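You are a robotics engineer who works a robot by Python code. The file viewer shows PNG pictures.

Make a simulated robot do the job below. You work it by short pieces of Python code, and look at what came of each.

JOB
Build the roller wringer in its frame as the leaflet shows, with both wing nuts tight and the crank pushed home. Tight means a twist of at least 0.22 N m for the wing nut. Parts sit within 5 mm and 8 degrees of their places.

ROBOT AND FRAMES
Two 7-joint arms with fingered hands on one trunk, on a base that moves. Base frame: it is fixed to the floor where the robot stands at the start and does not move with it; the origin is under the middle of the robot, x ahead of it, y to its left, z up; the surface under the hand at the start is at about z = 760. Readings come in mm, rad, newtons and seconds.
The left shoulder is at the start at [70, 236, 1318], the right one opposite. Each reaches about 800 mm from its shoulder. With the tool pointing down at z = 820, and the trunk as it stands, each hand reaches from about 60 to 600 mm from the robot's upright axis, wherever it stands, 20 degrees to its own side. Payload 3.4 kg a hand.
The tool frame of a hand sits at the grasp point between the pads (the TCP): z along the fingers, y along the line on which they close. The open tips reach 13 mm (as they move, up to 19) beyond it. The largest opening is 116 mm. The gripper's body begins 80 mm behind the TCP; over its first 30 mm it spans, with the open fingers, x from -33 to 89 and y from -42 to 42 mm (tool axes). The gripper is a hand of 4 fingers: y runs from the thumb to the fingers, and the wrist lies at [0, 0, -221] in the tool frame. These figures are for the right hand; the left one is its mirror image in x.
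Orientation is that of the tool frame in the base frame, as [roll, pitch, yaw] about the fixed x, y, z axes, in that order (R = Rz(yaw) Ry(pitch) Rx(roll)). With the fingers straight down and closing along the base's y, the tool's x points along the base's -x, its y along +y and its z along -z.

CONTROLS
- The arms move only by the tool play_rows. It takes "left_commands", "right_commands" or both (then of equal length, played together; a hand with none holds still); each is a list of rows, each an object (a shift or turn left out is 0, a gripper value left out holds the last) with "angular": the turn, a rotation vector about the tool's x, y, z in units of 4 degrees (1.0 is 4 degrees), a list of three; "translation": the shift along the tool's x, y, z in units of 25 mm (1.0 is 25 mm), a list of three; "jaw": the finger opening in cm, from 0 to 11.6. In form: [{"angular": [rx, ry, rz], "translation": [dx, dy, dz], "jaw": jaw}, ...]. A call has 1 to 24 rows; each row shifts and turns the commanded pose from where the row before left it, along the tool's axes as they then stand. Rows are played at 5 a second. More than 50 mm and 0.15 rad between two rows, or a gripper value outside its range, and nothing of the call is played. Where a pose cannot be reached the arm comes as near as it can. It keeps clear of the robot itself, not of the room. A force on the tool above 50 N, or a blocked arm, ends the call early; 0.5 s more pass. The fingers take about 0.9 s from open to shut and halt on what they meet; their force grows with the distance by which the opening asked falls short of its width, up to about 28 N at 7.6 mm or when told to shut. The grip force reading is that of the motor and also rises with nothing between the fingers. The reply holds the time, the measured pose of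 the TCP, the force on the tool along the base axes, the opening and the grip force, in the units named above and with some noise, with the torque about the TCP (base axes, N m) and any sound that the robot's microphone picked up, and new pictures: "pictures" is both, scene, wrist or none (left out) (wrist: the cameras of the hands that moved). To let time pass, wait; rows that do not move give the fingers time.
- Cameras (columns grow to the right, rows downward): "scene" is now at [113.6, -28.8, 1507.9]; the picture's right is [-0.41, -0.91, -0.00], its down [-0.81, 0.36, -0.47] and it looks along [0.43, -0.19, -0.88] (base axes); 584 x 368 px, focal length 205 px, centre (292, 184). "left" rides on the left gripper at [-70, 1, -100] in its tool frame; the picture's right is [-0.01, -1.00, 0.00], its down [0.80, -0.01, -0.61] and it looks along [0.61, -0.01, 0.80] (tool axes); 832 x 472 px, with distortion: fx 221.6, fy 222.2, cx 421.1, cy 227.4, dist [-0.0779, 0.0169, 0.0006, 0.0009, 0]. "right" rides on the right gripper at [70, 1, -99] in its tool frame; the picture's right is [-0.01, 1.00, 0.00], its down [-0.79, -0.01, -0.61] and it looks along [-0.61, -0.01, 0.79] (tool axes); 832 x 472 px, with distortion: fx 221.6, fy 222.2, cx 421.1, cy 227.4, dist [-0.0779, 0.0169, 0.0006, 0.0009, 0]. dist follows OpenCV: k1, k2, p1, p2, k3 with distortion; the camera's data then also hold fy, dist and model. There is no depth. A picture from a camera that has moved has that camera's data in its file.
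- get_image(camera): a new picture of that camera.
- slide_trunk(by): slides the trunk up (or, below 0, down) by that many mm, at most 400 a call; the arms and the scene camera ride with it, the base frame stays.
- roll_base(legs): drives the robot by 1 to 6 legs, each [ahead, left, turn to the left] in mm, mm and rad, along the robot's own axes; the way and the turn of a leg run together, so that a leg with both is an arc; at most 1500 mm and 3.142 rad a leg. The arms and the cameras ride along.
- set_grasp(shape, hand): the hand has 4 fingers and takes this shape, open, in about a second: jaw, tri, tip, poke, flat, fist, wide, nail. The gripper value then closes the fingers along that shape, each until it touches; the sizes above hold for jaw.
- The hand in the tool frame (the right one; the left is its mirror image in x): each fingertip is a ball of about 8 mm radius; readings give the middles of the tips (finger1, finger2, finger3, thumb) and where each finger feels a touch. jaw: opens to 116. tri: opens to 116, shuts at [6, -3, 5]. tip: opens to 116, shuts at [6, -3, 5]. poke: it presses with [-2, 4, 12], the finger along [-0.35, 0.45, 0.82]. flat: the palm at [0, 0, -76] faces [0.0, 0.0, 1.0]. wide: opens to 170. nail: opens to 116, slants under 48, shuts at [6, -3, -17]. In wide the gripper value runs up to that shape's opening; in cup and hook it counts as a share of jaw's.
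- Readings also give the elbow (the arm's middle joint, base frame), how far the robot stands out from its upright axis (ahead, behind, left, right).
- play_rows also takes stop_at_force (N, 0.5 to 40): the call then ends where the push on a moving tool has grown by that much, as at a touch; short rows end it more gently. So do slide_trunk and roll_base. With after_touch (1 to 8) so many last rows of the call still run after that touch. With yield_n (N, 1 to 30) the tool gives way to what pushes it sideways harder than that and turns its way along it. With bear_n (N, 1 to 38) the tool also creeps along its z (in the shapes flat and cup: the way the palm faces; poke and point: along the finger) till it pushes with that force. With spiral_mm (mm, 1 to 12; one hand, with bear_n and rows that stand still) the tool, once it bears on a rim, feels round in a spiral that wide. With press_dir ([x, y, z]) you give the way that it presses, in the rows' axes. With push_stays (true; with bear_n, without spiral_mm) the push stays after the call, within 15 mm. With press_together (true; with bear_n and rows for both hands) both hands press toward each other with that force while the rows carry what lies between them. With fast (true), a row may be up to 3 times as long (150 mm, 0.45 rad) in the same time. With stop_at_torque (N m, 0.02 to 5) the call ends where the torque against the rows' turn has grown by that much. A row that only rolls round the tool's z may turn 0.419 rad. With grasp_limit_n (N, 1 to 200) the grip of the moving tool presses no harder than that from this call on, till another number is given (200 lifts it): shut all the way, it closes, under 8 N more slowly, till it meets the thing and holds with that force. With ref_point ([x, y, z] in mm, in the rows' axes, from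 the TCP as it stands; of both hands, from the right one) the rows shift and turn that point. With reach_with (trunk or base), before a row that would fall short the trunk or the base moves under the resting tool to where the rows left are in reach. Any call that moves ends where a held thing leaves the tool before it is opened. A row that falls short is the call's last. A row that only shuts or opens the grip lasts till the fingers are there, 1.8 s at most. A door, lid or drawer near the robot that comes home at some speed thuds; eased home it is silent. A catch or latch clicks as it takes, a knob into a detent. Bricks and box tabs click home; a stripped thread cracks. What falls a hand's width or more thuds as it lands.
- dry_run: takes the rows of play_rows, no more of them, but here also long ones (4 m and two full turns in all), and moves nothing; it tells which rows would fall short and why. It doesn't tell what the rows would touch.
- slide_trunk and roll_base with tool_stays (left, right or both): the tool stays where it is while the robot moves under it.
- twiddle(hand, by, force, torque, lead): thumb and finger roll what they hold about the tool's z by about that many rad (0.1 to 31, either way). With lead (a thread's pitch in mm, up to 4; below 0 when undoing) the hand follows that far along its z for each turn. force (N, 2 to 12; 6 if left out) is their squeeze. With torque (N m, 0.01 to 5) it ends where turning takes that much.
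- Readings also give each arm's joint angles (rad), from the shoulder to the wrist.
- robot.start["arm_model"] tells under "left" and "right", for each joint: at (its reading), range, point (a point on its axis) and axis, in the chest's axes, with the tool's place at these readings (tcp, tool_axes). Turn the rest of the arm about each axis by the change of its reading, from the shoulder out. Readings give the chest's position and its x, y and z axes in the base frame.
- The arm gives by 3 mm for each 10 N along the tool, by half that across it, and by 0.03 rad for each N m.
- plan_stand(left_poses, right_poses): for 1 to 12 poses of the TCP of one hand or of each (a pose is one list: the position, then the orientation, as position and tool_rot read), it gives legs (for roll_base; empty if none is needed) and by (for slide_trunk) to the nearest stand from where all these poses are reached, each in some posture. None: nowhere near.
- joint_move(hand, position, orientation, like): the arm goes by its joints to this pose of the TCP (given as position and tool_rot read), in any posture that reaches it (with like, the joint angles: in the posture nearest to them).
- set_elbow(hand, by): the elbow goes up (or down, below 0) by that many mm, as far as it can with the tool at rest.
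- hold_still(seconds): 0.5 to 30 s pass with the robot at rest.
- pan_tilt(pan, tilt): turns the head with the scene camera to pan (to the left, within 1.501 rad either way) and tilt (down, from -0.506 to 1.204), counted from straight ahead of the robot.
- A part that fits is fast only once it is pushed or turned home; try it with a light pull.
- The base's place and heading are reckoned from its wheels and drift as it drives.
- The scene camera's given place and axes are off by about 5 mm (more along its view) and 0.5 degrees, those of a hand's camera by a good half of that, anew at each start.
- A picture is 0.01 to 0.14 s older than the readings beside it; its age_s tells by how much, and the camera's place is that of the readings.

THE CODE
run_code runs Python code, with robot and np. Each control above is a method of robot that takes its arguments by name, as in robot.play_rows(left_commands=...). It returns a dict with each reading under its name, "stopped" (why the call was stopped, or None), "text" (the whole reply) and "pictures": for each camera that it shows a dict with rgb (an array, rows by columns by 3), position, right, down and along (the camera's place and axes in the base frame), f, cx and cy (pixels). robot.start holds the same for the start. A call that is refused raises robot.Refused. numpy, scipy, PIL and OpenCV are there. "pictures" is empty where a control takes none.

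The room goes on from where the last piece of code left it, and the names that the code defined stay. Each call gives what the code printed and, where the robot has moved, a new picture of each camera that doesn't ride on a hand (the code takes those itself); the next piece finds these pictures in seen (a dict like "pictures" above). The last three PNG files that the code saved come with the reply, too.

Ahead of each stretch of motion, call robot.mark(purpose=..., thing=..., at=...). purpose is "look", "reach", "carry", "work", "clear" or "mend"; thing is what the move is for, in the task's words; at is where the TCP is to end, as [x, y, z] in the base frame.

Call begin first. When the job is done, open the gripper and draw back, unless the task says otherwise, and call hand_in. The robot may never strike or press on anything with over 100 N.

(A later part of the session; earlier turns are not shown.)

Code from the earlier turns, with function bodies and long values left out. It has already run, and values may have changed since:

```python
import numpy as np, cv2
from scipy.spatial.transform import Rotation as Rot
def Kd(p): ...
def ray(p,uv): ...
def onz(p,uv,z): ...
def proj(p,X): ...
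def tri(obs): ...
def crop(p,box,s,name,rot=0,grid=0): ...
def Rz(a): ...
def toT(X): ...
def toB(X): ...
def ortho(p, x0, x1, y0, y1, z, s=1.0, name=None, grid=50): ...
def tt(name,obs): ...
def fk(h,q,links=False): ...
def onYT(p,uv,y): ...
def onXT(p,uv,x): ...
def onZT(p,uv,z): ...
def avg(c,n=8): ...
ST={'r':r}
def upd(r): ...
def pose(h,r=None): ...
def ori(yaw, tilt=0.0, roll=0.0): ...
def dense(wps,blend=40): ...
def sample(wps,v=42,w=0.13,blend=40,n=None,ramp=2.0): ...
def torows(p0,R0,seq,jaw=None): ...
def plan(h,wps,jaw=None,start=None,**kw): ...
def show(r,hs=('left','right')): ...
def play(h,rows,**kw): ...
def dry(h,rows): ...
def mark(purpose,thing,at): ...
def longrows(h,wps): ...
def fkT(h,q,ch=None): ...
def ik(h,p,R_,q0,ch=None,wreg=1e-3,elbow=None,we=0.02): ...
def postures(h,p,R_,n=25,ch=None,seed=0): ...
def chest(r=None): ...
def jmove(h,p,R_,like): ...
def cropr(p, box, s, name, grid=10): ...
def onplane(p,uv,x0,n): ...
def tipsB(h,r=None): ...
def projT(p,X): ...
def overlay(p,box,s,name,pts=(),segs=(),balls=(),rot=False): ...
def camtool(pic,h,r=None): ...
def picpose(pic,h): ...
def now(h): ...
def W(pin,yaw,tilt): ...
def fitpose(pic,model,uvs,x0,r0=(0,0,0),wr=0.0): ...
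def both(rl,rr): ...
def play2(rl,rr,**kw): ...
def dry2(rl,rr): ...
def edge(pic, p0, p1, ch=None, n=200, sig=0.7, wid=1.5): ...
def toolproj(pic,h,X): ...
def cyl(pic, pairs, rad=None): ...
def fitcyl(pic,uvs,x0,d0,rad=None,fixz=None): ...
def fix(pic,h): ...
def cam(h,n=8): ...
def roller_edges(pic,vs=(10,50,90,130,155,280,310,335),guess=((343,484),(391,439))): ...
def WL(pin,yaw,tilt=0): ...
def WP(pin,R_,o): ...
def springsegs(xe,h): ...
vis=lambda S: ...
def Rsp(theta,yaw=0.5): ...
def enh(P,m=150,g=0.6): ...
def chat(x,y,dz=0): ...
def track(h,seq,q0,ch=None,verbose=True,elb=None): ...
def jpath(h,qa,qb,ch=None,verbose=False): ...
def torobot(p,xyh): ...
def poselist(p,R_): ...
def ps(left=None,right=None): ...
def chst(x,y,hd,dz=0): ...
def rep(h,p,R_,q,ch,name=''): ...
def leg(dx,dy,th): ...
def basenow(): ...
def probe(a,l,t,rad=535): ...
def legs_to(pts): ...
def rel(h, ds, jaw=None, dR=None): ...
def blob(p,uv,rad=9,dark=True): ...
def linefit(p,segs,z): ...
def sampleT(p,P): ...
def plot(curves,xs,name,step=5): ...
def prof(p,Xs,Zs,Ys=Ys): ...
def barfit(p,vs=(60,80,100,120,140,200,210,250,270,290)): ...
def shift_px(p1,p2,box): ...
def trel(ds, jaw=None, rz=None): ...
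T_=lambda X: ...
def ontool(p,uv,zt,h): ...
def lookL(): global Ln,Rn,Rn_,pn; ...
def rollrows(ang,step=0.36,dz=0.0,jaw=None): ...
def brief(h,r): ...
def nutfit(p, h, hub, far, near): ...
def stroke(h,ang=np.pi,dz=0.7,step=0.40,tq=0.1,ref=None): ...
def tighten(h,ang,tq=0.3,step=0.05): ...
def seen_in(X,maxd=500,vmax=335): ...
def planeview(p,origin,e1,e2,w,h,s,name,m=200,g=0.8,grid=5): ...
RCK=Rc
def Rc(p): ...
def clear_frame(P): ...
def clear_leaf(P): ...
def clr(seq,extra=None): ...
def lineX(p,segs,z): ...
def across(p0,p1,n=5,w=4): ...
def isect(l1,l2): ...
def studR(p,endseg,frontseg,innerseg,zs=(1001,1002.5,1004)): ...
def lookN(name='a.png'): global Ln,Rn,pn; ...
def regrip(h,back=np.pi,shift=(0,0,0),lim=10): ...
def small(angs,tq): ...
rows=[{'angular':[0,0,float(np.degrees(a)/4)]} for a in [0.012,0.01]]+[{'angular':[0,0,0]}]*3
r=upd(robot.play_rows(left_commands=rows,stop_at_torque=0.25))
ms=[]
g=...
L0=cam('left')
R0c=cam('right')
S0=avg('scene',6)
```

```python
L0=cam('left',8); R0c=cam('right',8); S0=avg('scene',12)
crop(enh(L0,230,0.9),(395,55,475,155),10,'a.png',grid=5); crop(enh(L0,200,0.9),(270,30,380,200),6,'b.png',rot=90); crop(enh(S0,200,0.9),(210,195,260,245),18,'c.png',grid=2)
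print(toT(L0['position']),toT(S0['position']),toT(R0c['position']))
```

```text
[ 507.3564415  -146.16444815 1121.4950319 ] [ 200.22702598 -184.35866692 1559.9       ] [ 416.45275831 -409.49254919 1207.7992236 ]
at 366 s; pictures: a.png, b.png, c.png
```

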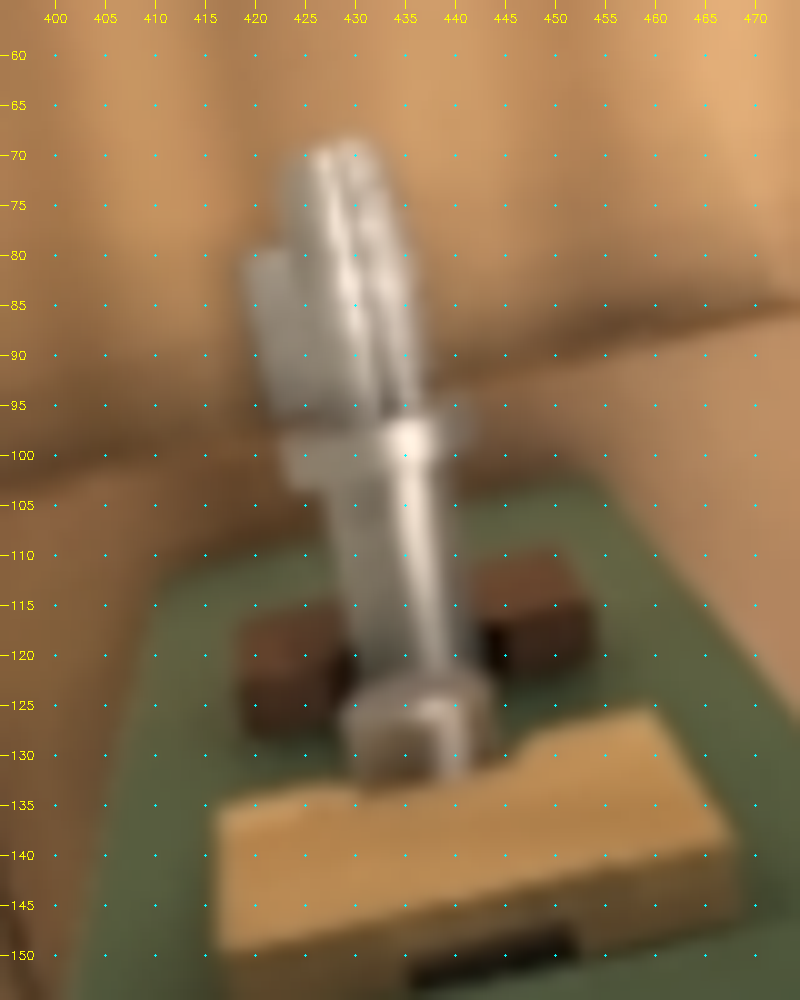

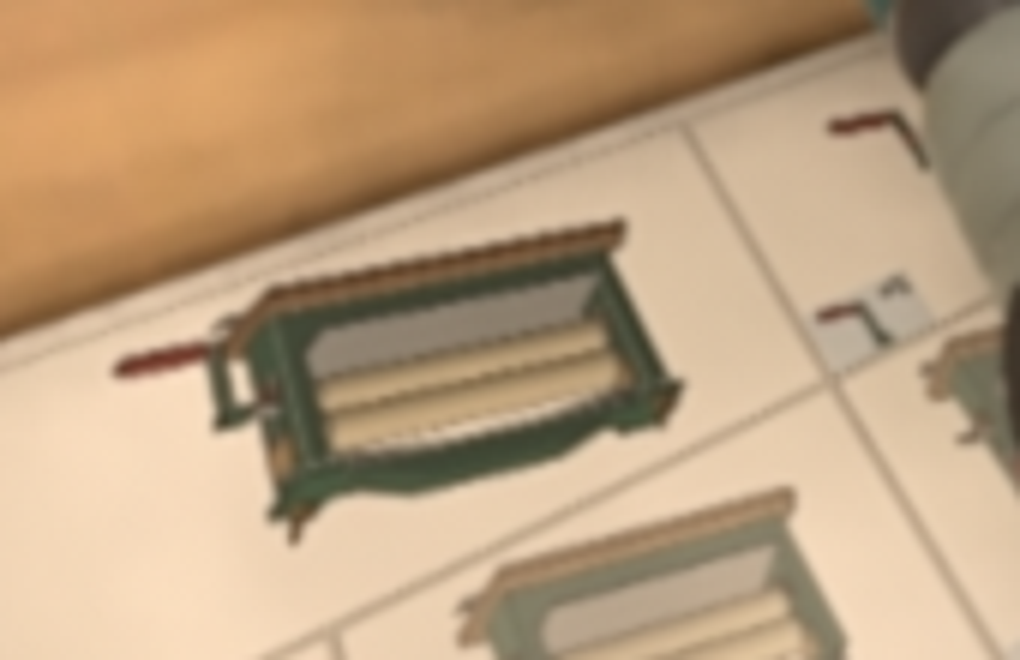

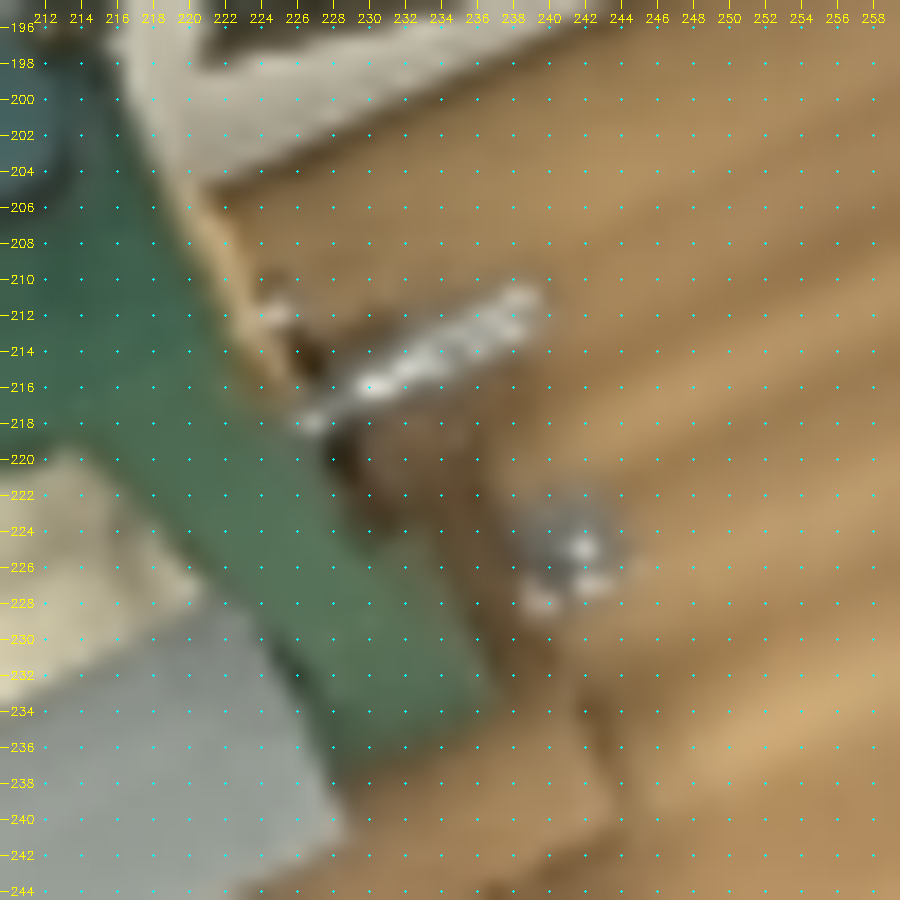

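```python
for z in (762,770,780):
    X=onZT(S0,(241.3,225.5),z); print(z,X.round(1),projT(L0,X).round(1))
X,e=tri([(L0,(427.2,68.8)),(S0,(239.5,211.6))]); print('tip',toT(X).round(1),e)
for uv in [(427.2,68.8),(429.5,82),(431.5,96),(432.3,100),(434,110),(435.7,121)]:
    print(uv,onZT(L0,uv,886.5).round(1))
for uv in [(419,80),(421.5,96),(423,98),(423.5,103),(442,96)]:
    print(uv,onZT(L0,uv,886.5).round(1),onZT(L0,uv,770).round(1))
crop(enh(R0c,200,0.9),(480,205,540,260),16,'a.png',grid=5)
print(projT(R0c,[503,-140,886.5]))
```

```text
762 [ 503.4 -118.3  762. ] [[428.   86.8]]
770 [ 500.4 -119.   770. ] [[430.2  86.2]]
780 [ 496.6 -119.8  780. ] [[433.1  85.5]]
tip [ 502.8 -141.9  891.9] [array([0.1, 0.3]), array([ 0., -0.])]
(427.2, 68.8) [ 502.8 -142.   886.5]
(429.5, 82) [ 502.7 -131.5  886.5]
(431.5, 96) [ 503.  -119.8  886.5]
(432.3, 100) [ 502.9 -116.3  886.5]
(434, 110) [ 502.8 -107.3  886.5]
(435.7, 121) [502.9 -97.  886.5]
(419, 80) [ 511.7 -135.   886.5] [ 513.8 -129.5  770. ]
(421.5, 96) [ 512.1 -121.7  886.5] [ 514.5 -109.6  770. ]
(423, 98) [ 511.1 -119.8  886.5] [ 513.  -106.7  770. ]
(423.5, 103) [ 511.5 -115.4  886.5] [ 513.6 -100.2  770. ]
(442, 96) [ 493.3 -117.8  886.5] [ 486.4 -103.7  770. ]
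[[499.92554224 228.54292684]]
at 366 s; pictures: a.png
```

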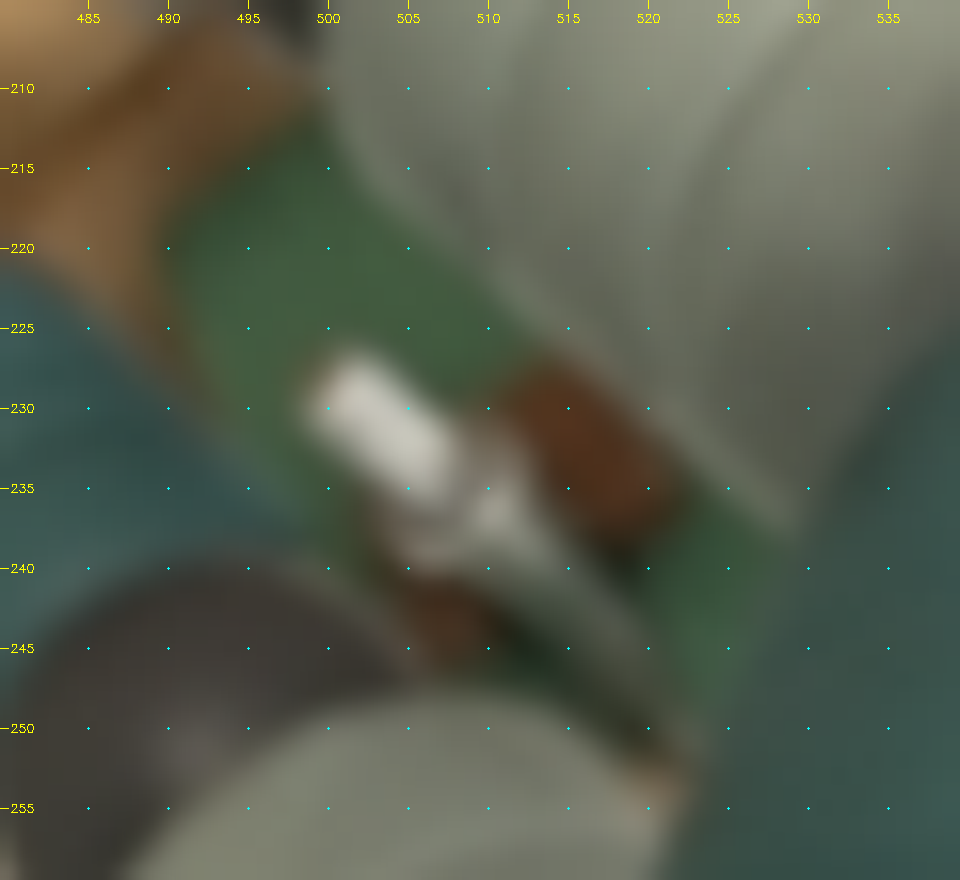

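```python
X,e=tri([(L0,(427.2,68.8)),(R0c,(501.5,229.2))]); print('tip L+R',toT(X).round(1),e)
crop(enh(S0,200,0.9),(135,175,185,230),18,'a.png',grid=2)
print(RCK.round(3)); print(basenow()); print(ST['r']['left_joint angles'])
```

```text
tip L+R [ 501.7 -141.7  892.1] [array([1.5, 0.2]), array([-0.7,  0.3])]
[[-0.    -0.99   0.139]
 [-1.     0.     0.   ]
 [-0.    -0.139 -0.99 ]]
(np.float64(91.11306159200483), np.float64(-128.4959532722005), np.float64(-28.52563825447033))
[0.918, 1.218, -1.311, 2.218, -1.965, 1.419, -1.864]
at 366 s; pictures: a.png
```

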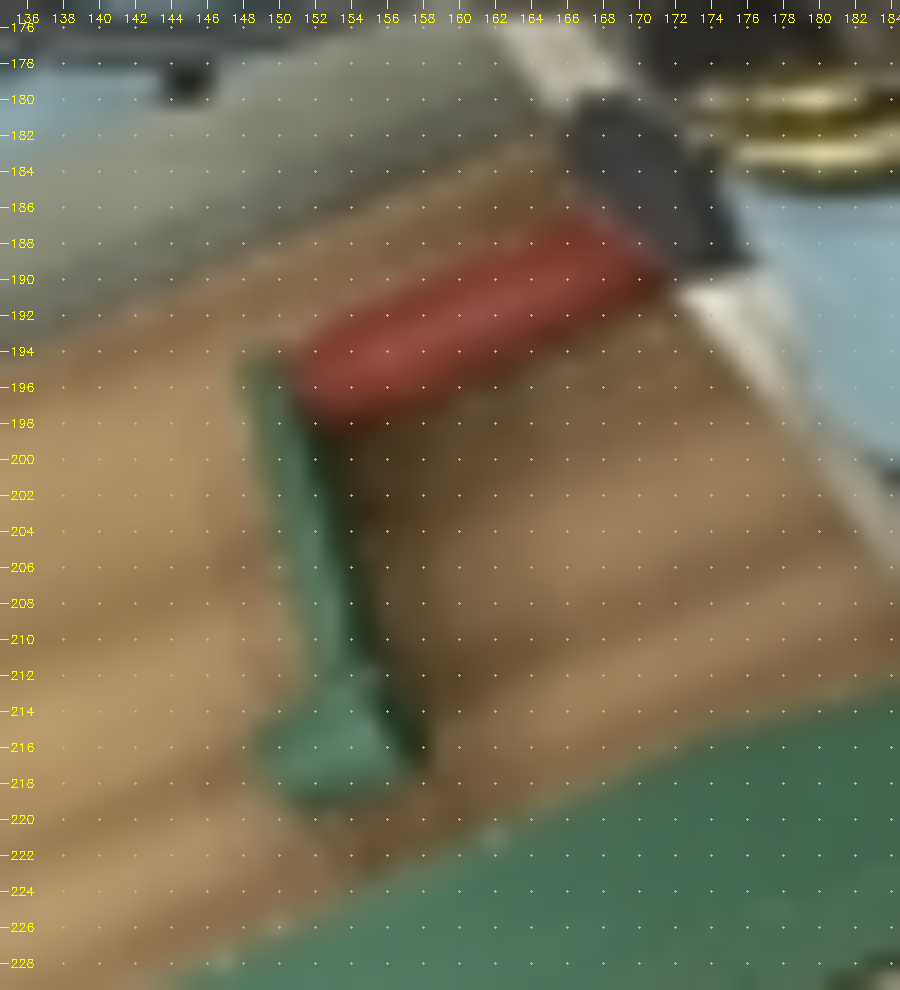

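```python
for n,uv in [('handle root',(152,195.7)),('handle mid',(160,192.3)),('handle far',(168,189)),('hub socket',(150.3,217.3)),('hub out',(156.8,214.6)),('arm top end',(149.3,194))]:
    print(n,onZT(S0,uv,773).round(1))
p0,R0=pose('left')
def RY(yaw,t): return Rot.from_euler('y',-np.radians(t)).as_matrix()@ori(yaw)
print(np.abs(RY(90,8)-RCK).max())
wps=[(p0+[0,0,30],R0),(p0+[0,0,65],RY(-90,0)),(np.array([620,10,1095.]),RY(-25,3)),(np.array([765,135,1090.]),RY(55,8))]
seq=sample([(p0,R0)]+wps,v=42,w=0.14,blend=25)
print(len(seq)); clr(seq)
rows=[{'jaw':3.2}]+torows(p0,R0,seq,list(np.linspace(3.2,5.0,len(seq))))
print(len(rows))
qs=track('left',seq[::3]+[seq[-1]],ST['r']['left_joint angles'],verbose=True)
for dz in (-80,-100,-120,-140):
    ch=chst(91,-128.5,-28.5,dz)
    q=rep('left',(796,132,777),RCK,qs[-1],ch,f'grip {dz}')
    q=rep('left',(594,-215,890),RCK,q,ch,f'mount {dz}')
    q=rep('left',(503,-185,800),RCK,q,ch,f'down {dz}')
```

```text
handle root [797.6 165.5 773. ]
handle mid [797.9 132.5 773. ]
handle far [797.8  99.  773. ]
hub socket [702.6 189.6 773. ]
hub out [702.  164.4 773. ]
arm top end [811.1 174.1 773. ]
0.0
23
[(9, 175), (21, 189), (41, 200), (48, 196), (50, 187), (51, 177), (51, 168), (55, 161), (59, 154), (65, 144), (72, 135), (81, 126), (93, 117), (107, 108), (124, 99), (132, 85), (141, 75), (151, 70), (162, 74), (170, 72), (177, 68), (184, 70), (186, 72)]
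24
0 [ 525.  -79. 1034.] [ 0.94  1.22 -1.3   2.23 -1.94  1.44 -1.86] err 0.0 elbow [ 476.  218. 1304.] clear 9
1 [ 535.  -69. 1088.] [ 1.02  1.28 -1.2   2.27 -1.8   1.54 -1.6 ] err 0.0 elbow [ 472.  229. 1324.] clear 48
2 [ 566.  -40. 1091.] [ 1.01  1.38 -1.18  2.22 -1.77  1.49 -1.33] err 0.0 elbow [ 457.  247. 1338.] clear 51
3 [ 601.   -8. 1094.] [ 1.01  1.45 -1.17  2.13 -1.75  1.45 -1.07] err 0.0 elbow [ 446.  259. 1348.] clear 65
4 [ 638.   26. 1094.] [ 1.01  1.49 -1.16  2.   -1.72  1.41 -0.82] err 0.0 elbow [ 438.  265. 1354.] clear 93
5 [ 681.   62. 1093.] [ 1.01  1.5  -1.15  1.84 -1.7   1.37 -0.59] err 0.0 elbow [ 436.  267. 1356.] clear 132
6 [ 723.   99. 1091.] [ 1.01  1.48 -1.15  1.65 -1.7   1.34 -0.35] err 0.0 elbow [ 442.  263. 1352.] clear 162
7 [ 761.  132. 1090.] [ 1.03  1.41 -1.13  1.43 -1.71  1.34 -0.13] err 0.0 elbow [ 453.  252. 1344.] clear 184
8 [ 765.  135. 1090.] [ 1.03  1.4  -1.13  1.41 -1.71  1.34 -0.11] err 0.0 elbow [ 454.  251. 1343.] clear 186
grip -80 [ 0.88  0.66 -1.13  0.2  -1.66  0.9  -0.06] err 3.5 elbow [ 500.   88. 1150.] margin 0.17
mount -80 [ 0.86  0.62 -1.21  1.64 -2.28  1.5   1.43] err 0.0 elbow [ 495.   81. 1140.] margin 0.51
down -80 [ 0.63  0.66 -1.34  1.76 -2.5   1.36  1.63] err 0.0 elbow [ 461.  108. 1104.] margin 0.36
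grip -100 [ 0.85  0.8  -1.14  0.46 -1.7   0.95  0.09] err 0.0 elbow [ 496.  126. 1139.] margin 0.43
mount -100 [ 0.9   0.64 -1.22  1.68 -2.23  1.53  1.45] err 0.0 elbow [ 501.   83. 1131.] margin 0.48
down -100 [ 0.68  0.69 -1.36  1.83 -2.46  1.4   1.66] err 0.0 elbow [ 469.  111. 1094.] margin 0.4
grip -120 [ 0.85  0.9  -1.16  0.64 -1.72  0.99  0.19] err 0.0 elbow [ 492.  151. 1131.] margin 0.61
mount -120 [ 0.96  0.66 -1.24  1.72 -2.19  1.56  1.47] err 0.0 elbow [ 507.   84. 1122.] margin 0.45
down -120 [ 0.73  0.71 -1.37  1.88 -2.42  1.43  1.68] err 0.0 elbow [ 477.  113. 1084.] margin 0.45
grip -140 [ 0.86  0.98 -1.17  0.76 -1.73  1.02  0.25] err 0.0 elbow [ 490.  167. 1122.] margin 0.73
mount -140 [ 1.    0.68 -1.24  1.75 -2.14  1.59  1.48] err 0.0 elbow [ 512.   86. 1112.] margin 0.42
down -140 [ 0.78  0.73 -1.38  1.94 -2.37  1.46  1.7 ] err 0.0 elbow [ 484.  115. 1074.] margin 0.49
at 366 s; pictures: none, as the robot has not moved
```

```python
d=dry('left',rows)
if 'short' not in d['text'] or 'no row' in d['text'].lower() or 'all' in d['text'].lower():
    print('ok?')
```

```text
24 rows: every row is in reach
left fingertips at the last pose, as now bent (base frame): [[768.0, -174.0, 1088.0], [736.0, -195.0, 1085.0], [743.0, -207.0, 1086.0], [773.0, -186.0, 1090.0]]
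ok?
at 366 s; pictures: scene
```

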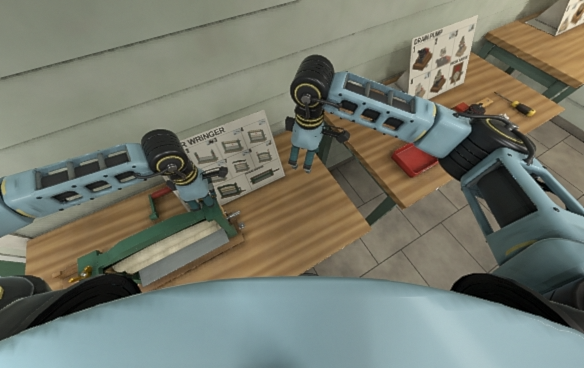

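```python
mark('clear','right wing nut',(524.7,-79,1075))
r=upd(robot.play_rows(left_commands=rows[:1]))
brief('left',r)
mark('reach','crank',(797,130,778))
r=play('left',rows[1:])
L1=cam('left',4); crop(L1,(0,0,832,472),2,'a.png')
```

```text
t 367.2 pos [ 524.4  -79.3 1024.2] yaw -103 F [-0.2 -1.   0.6] M [-0.03  0.01 -0.01] open 32.7 grip 0.1 q7 -1.878  []
t 372.4 stopped: None
left pos [ 767.1  132.2 1090.7] z [ 0.142 -0.003 -0.99 ] y [-0.805  0.581 -0.117] F [-0.1  0.3 -0.8] M [ 0.01 -0.02  0.  ] open 49.5 grip 0.1
  tips [[-19.1, 31.6, 4.9], [19.3, 33.5, 3.7], [18.8, -32.3, 3.7], [-18.1, -31.8, 3.1]] q [0.958, 1.396, -1.037, 1.412, -1.726, 1.354, -0.126] elbow [ 453.  248. 1340.]
  | left joints allow a turn about the tool's z of: [2.793, -3.142]
  | trunk travel left (down, up): [-877.0, 63.0]
  | stops so far: 3
at 372 s; pictures: scene, a.png
```

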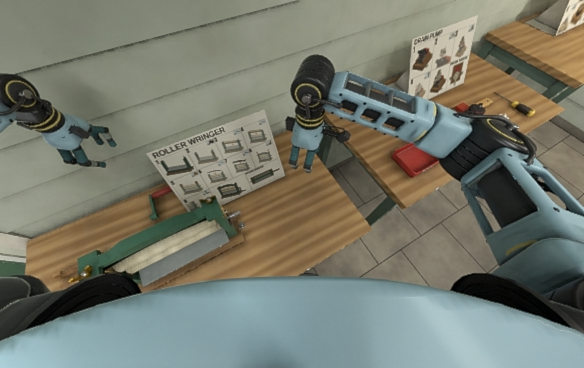

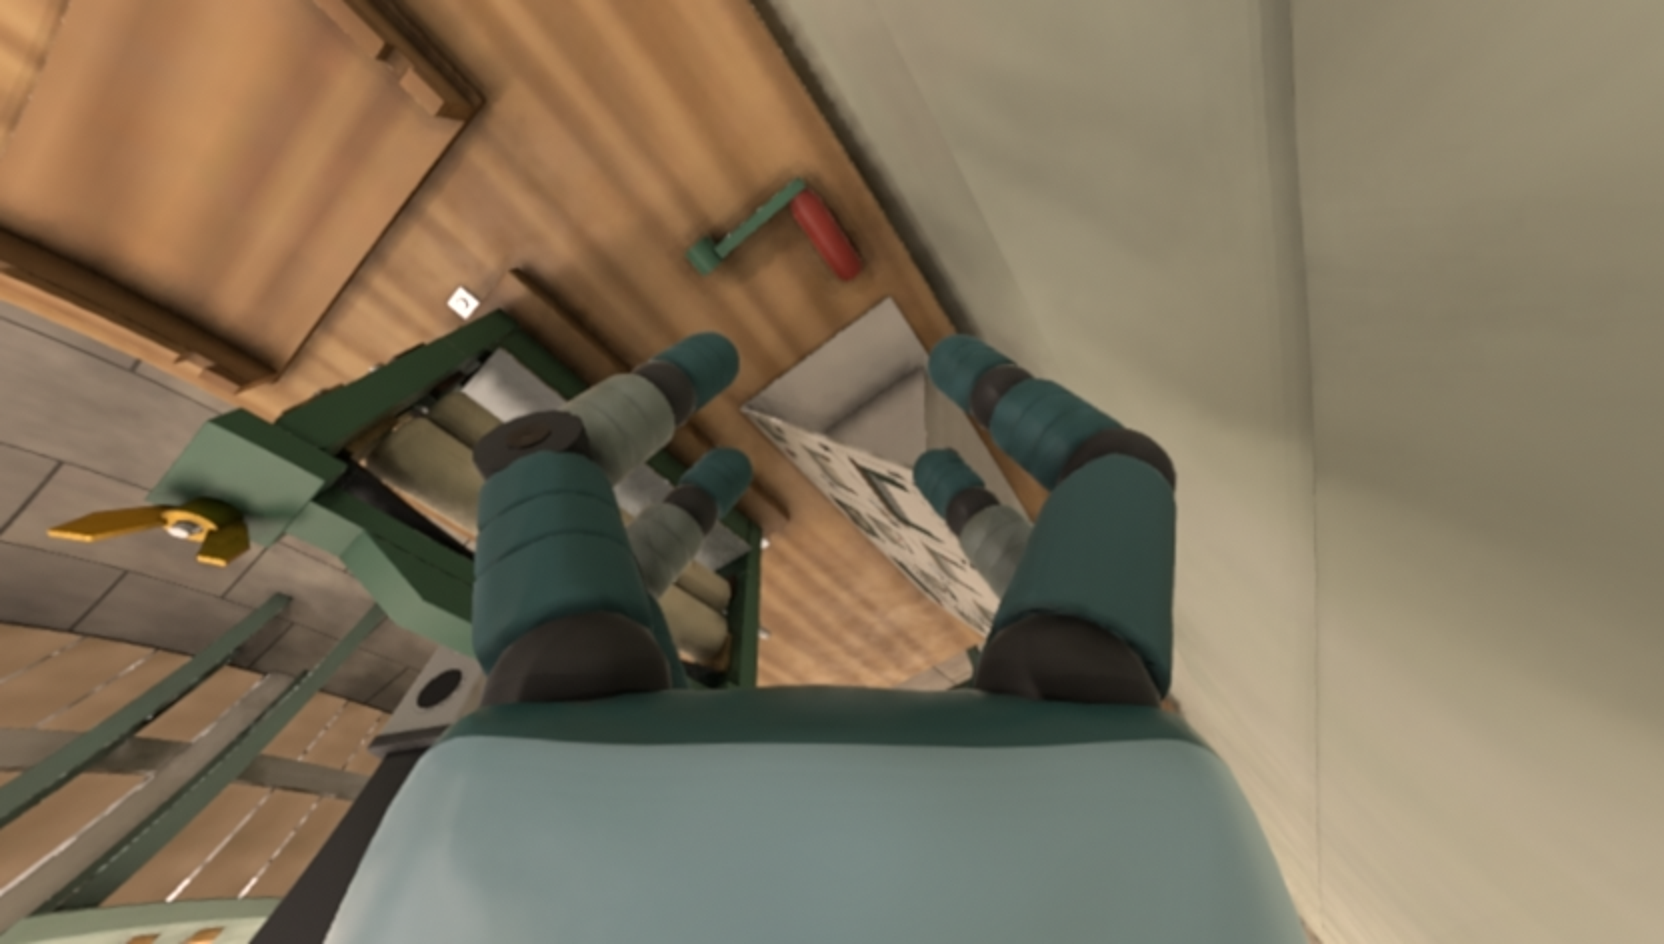

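```python
for n,uv in [('handle root',(400,99)),('handle end',(425,136.5)),('hub',(352,128)),('leaf corner front',(370.5,204)),('leaf corner back',(445,149))]:
    print(n,onZT(L1,uv,773 if 'leaf' not in n else 760).round(1))
p0,R0=pose('left'); clr([(p0-[0,0,d],R0) for d in (0,50,110)])
r=upd(robot.slide_trunk(by=-110)); show(r)
L2=cam('left',4); crop(L2,(250,0,550,250),4,'a.png',grid=10)
```

```text
handle root [799.  168.7 773. ]
handle end [798.1  93.3 773. ]
hub [703.8 182.7 773. ]
leaf corner front [624.8  48.1 760. ]
leaf corner back [816.6  47.5 760. ]
[(188, 71), (166, 43), (157, 22)]
t 374.3 stopped: None
left pos [767.2 132.2 981.2] z [ 0.141 -0.002 -0.99 ] y [-0.804  0.584 -0.116] F [-0.7  0.6  0.6] M [-0.02  0.02  0.03] open 49.5 grip 0.0
  tips [[-19.1, 31.6, 4.9], [19.3, 33.5, 3.7], [18.8, -32.3, 3.7], [-18.1, -31.8, 3.1]] q [1.018, 1.4, -1.107, 1.408, -1.714, 1.347, -0.127] elbow [ 454.  245. 1236.]
right pos [ 468.7 -366.9 1000.7] z [-0.001 -0.006 -1.   ] y [-0.671  0.741 -0.004] F [-0.8 -0.1  0.6] M [0.01 0.   0.02] open 53.2 grip 0.1
  tips [[19.3, 34.3, 4.3], [-18.9, 33.5, 4.2], [-18.6, -34.4, 4.7], [18.9, -33.5, 4.0]] q [1.23, 0.377, -1.304, 1.71, -1.874, 1.747, 1.606] elbow [ 230. -553. 1182.]
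  | trunk travel left (down, up): [-767.0, 173.0]
  | stops so far: 3
at 374 s; pictures: scene, a.png
```

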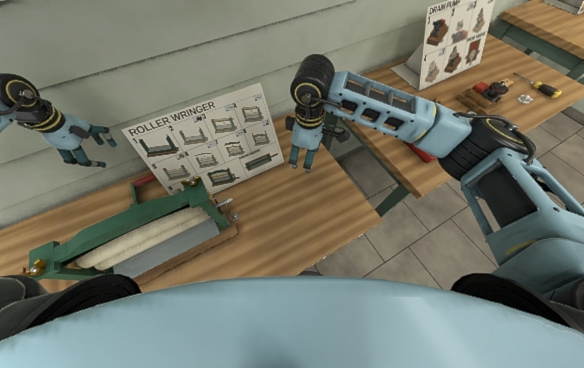

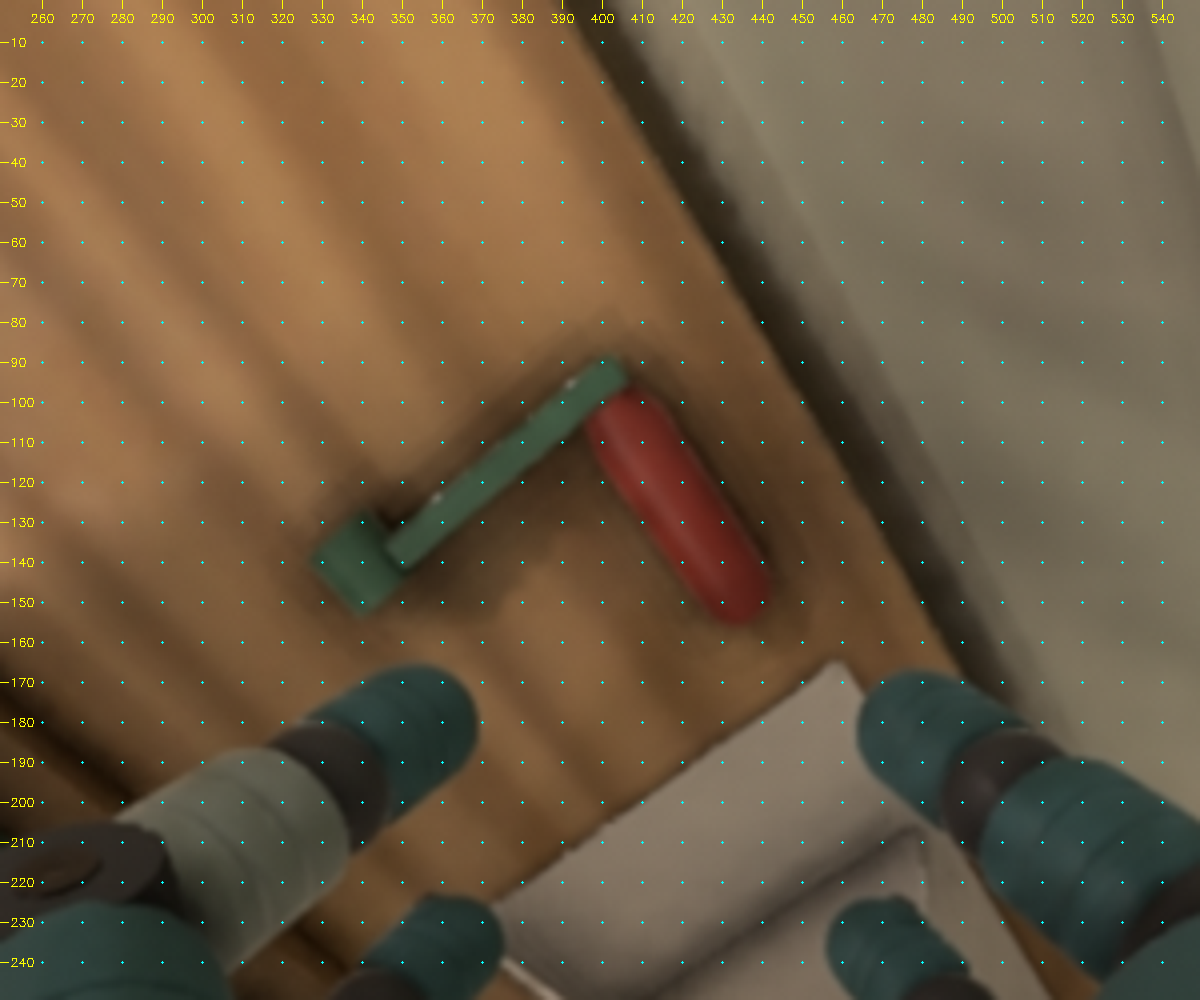

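```python
planeview(L2,(755,140,773),(0,-1,0),(1,0,0),140,150,7,'a.png',m=170,grid=10)
p0,R0=pose('left')
seq=sample([(p0,R0),(np.array([778,136,930.]),RY(72,8)),(np.array([790,132,830.]),RCK)],v=30,w=0.12,blend=30)
clr(seq); rows=torows(p0,R0,seq,list(np.linspace(4.9,4.4,len(seq)))); dry('left',rows)
qs=track('left',seq[::2]+[seq[-1],(np.array([797,130,778.]),RCK)],ST['r']['left_joint angles'])
```

```text
[(158, 23), (160, 28), (164, 34), (169, 41), (164, 42), (162, 35), (161, 34), (160, 34)]
8 rows: every row is in reach
left fingertips at the last pose, as now bent (base frame): [[754.0, -169.0, 822.0], [738.0, -203.0, 821.0], [797.0, -229.0, 830.0], [812.0, -195.0, 830.0]]
0 [768. 133. 976.] [ 1.01  1.38 -1.11  1.39 -1.72  1.34 -0.1 ] err 0.0 elbow [ 457.  248. 1230.] clear 158
1 [775. 135. 942.] [ 0.97  1.33 -1.13  1.31 -1.73  1.26  0.07] err 0.0 elbow [ 464.  239. 1218.] clear 164
2 [783. 134. 887.] [ 0.91  1.23 -1.16  1.16 -1.74  1.15  0.24] err 0.0 elbow [ 474.  221. 1196.] clear 164
3 [789. 132. 837.] [ 0.86  1.1  -1.17  0.98 -1.74  1.06  0.33] err 0.0 elbow [ 483.  197. 1172.] clear 161
4 [790. 132. 830.] [ 0.85  1.08 -1.17  0.95 -1.74  1.05  0.34] err 0.0 elbow [ 485.  192. 1168.] clear 160
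5 [797. 130. 778.] [ 0.84  0.87 -1.17  0.6  -1.71  0.96  0.17] err 0.0 elbow [ 496.  145. 1137.] clear 155
at 374 s; pictures: scene, a.png
```

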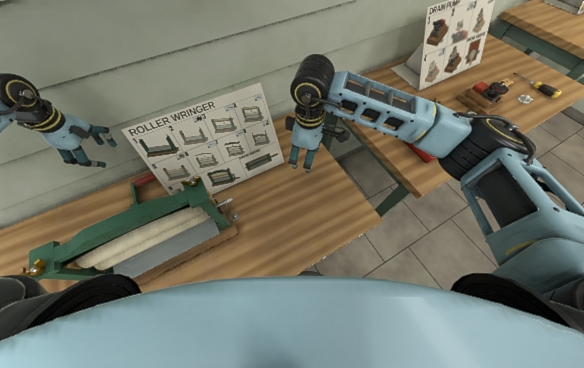

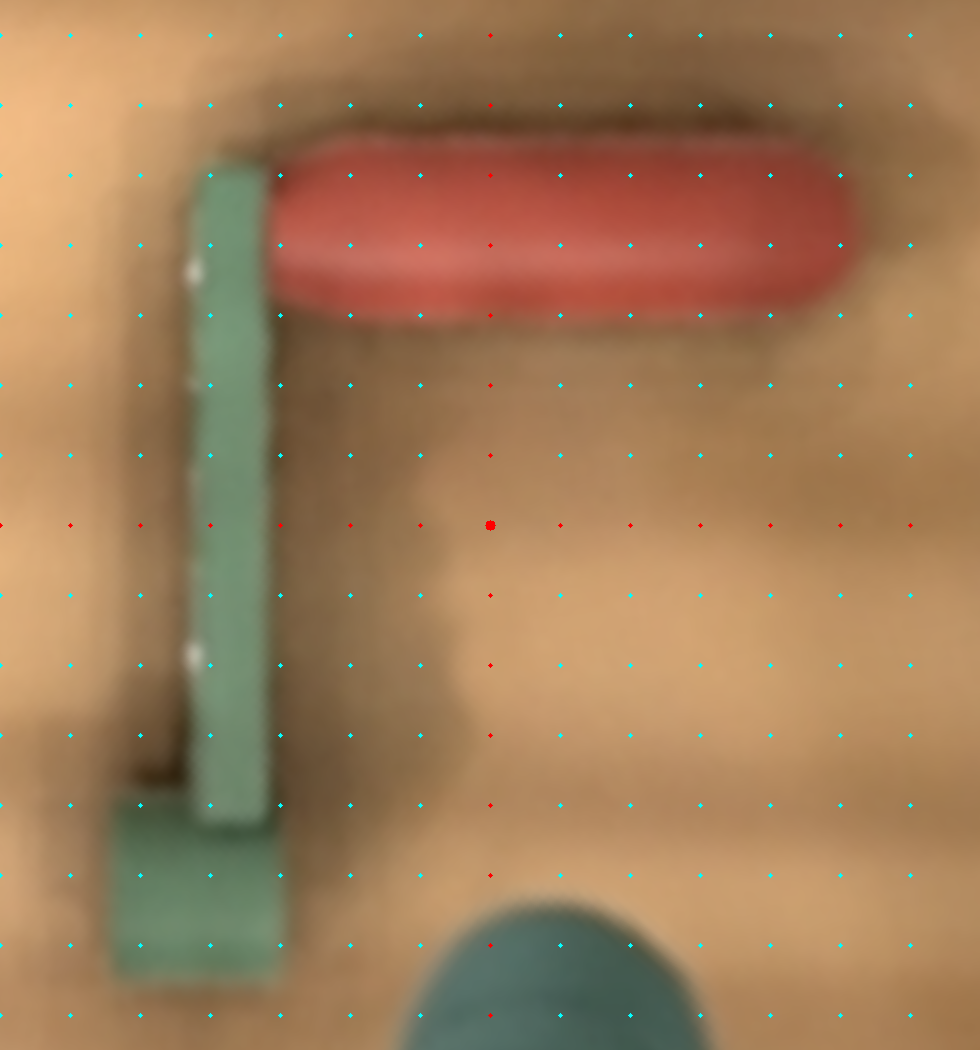

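```python
r=play('left',rows)
L3=cam('left',6); p3,R3=picpose(L3['raw'],'left'); print(p3.round(1))
crop(enh(L3,170,0.8),(230,20,550,280),3,'a.png',grid=10)
planeview(L3,(755,140,773),(0,-1,0),(1,0,0),140,150,7,'b.png',m=170,grid=10)
```

```text
t 376.3 stopped: None
left pos [789.1 132.5 829. ] z [ 0.134 -0.002 -0.991] y [-0.991 -0.003 -0.134] F [ 0.2  0.5 -0.5] M [ 0.02 -0.02 -0.01] open 44.3 grip 0.0
  tips [[-18.9, 29.0, 4.1], [19.1, 28.7, 5.1], [19.2, -30.2, 4.0], [-18.2, -29.8, 4.0]] q [0.841, 1.082, -1.161, 0.944, -1.737, 1.047, 0.332] elbow [ 481.  191. 1172.]
  | left joints allow a turn about the tool's z of: [3.316, -2.618]
  | trunk travel left (down, up): [-767.0, 173.0]
  | stops so far: 3
[789.8 133.9 827.4]
at 376 s; pictures: scene, a.png, b.png
```

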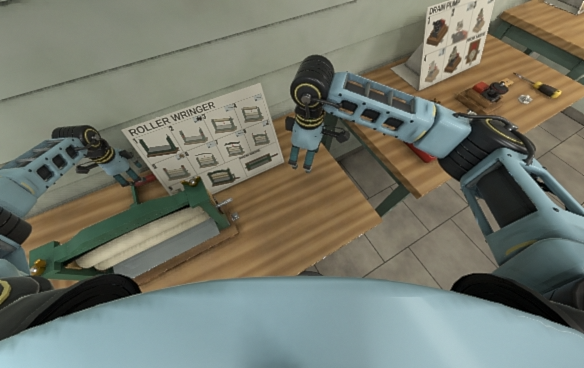

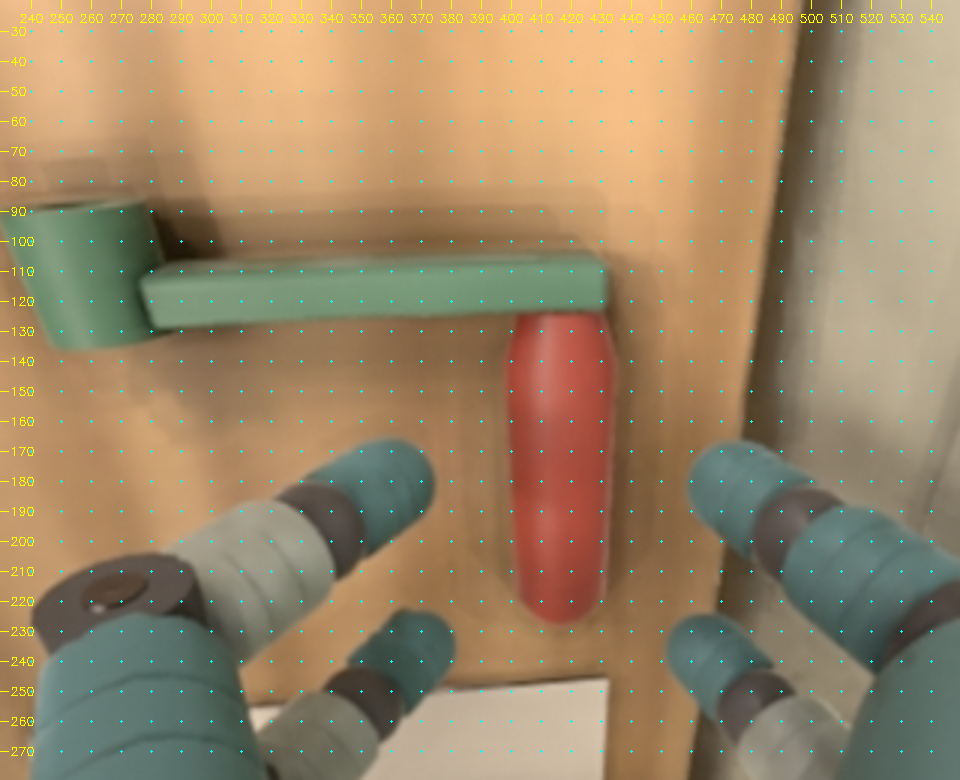

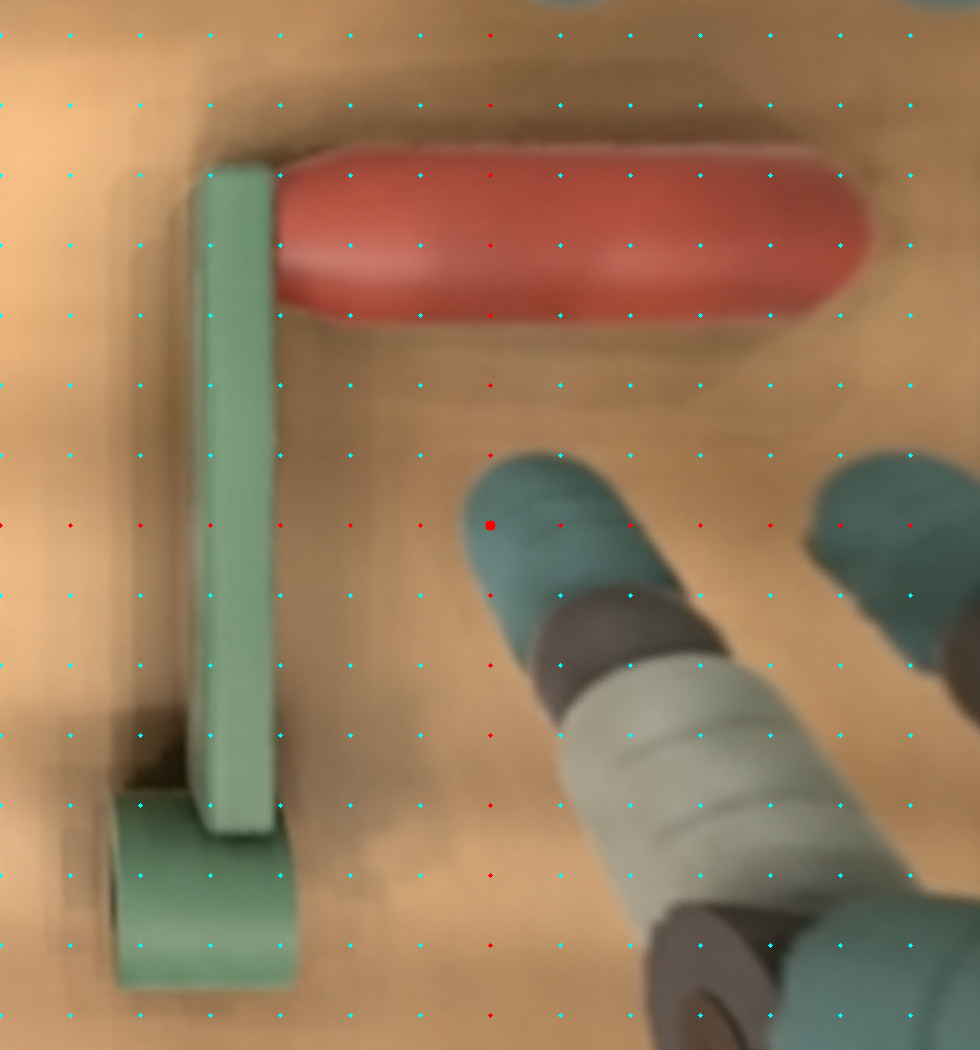

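```python
zt=R3[:,2]
ds=[zt*a+np.array([0,-3.5*min(1,a/30),0]) for a in (8,20,32,41,46.5,49.5)]
rows=rel('left',ds,jaw=[4.3,4.2,4.1,4.0,4.0,4.0]); dry('left',rows)
r=play('left',rows,stop_at_force=4)
L4=cam('left',4); p4,R4=picpose(L4['raw'],'left'); print(p4.round(1))
crop(enh(L4,170,0.8),(170,20,550,300),3,'a.png',grid=10)
```

```text
6 rows: every row is in reach
left fingertips at the last pose, as now bent (base frame): [[762.0, -176.0, 773.0], [747.0, -211.0, 772.0], [800.0, -234.0, 781.0], [815.0, -201.0, 781.0]]
t 379.6 stopped: None
left pos [796.1 130.  779.4] z [ 0.139  0.002 -0.99 ] y [-0.99  -0.002 -0.139] F [ 0.  -0.3  0.6] M [ 0.01 -0.01 -0.01] open 39.5 grip 0.0
  tips [[-19.2, 27.9, 5.3], [19.3, 27.8, 5.0], [19.4, -27.4, 4.6], [-17.3, -28.1, 4.6]] q [0.834, 0.892, -1.161, 0.644, -1.723, 0.967, 0.195] elbow [ 490.  150. 1142.]
  | left joints allow a turn about the tool's z of: [3.142, -2.793]
  | trunk travel left (down, up): [-767.0, 173.0]
  | stops so far: 3
[796.  130.4 779.6]
at 380 s; pictures: scene, a.png
```

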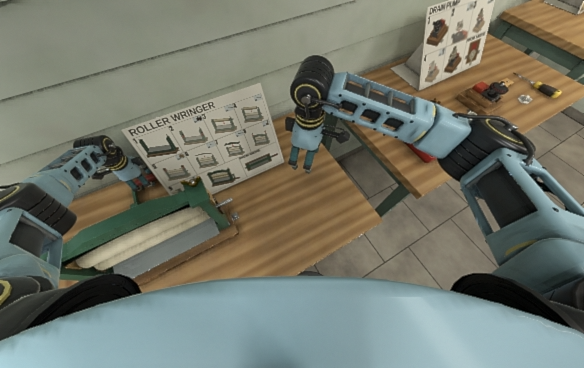

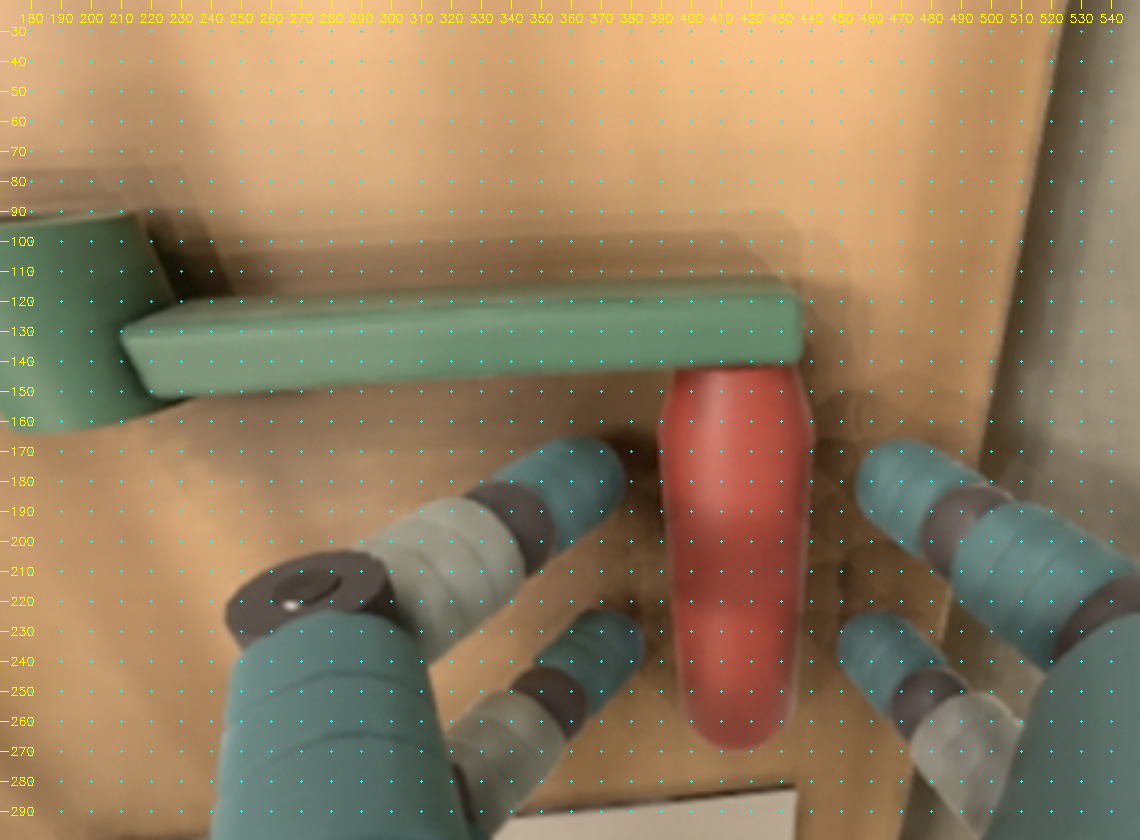

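```python
rows=rel('left',[(0,0,-1.3),(0.2,0,-2.6)],jaw=[3.5,3.1])+[{'jaw':0.0}]
r=play('left',rows,grasp_limit_n=200)
print(r['left_touch'])
L5=cam('left',6); p5,R5=picpose(L5['raw'],'left'); print(p5.round(1))
crop(enh(L5,170,0.8),(110,20,550,300),3,'a.png',grid=10)
```

```text
t 380.9 stopped: None
left pos [796.5 128.8 779. ] z [ 0.138  0.001 -0.99 ] y [-0.99  -0.    -0.138] F [ 0.9 -0.5  0.6] M [-0.06  0.06 -0.01] open 25.7 grip 28.7
  tips [[-19.0, 17.0, 3.9], [18.2, 16.9, 2.9], [19.3, -17.4, 4.1], [-18.2, -17.6, 2.8]] q [0.834, 0.885, -1.159, 0.632, -1.721, 0.965, 0.19] elbow [ 491.  146. 1140.]
  | left_touch: [[-19.0, 11.8, 4.1], [19.0, 12.9, 4.0], [18.8, -13.1, 3.4], [-18.6, -13.7, 3.1]]
  | left joints allow a turn about the tool's z of: [3.142, -2.793]
  | trunk travel left (down, up): [-767.0, 173.0]
  | stops so far: 3
[[-19.0, 11.8, 4.1], [19.0, 12.9, 4.0], [18.8, -13.1, 3.4], [-18.6, -13.7, 3.1]]
[795.  129.7 777.2]
at 381 s; pictures: scene, a.png
```

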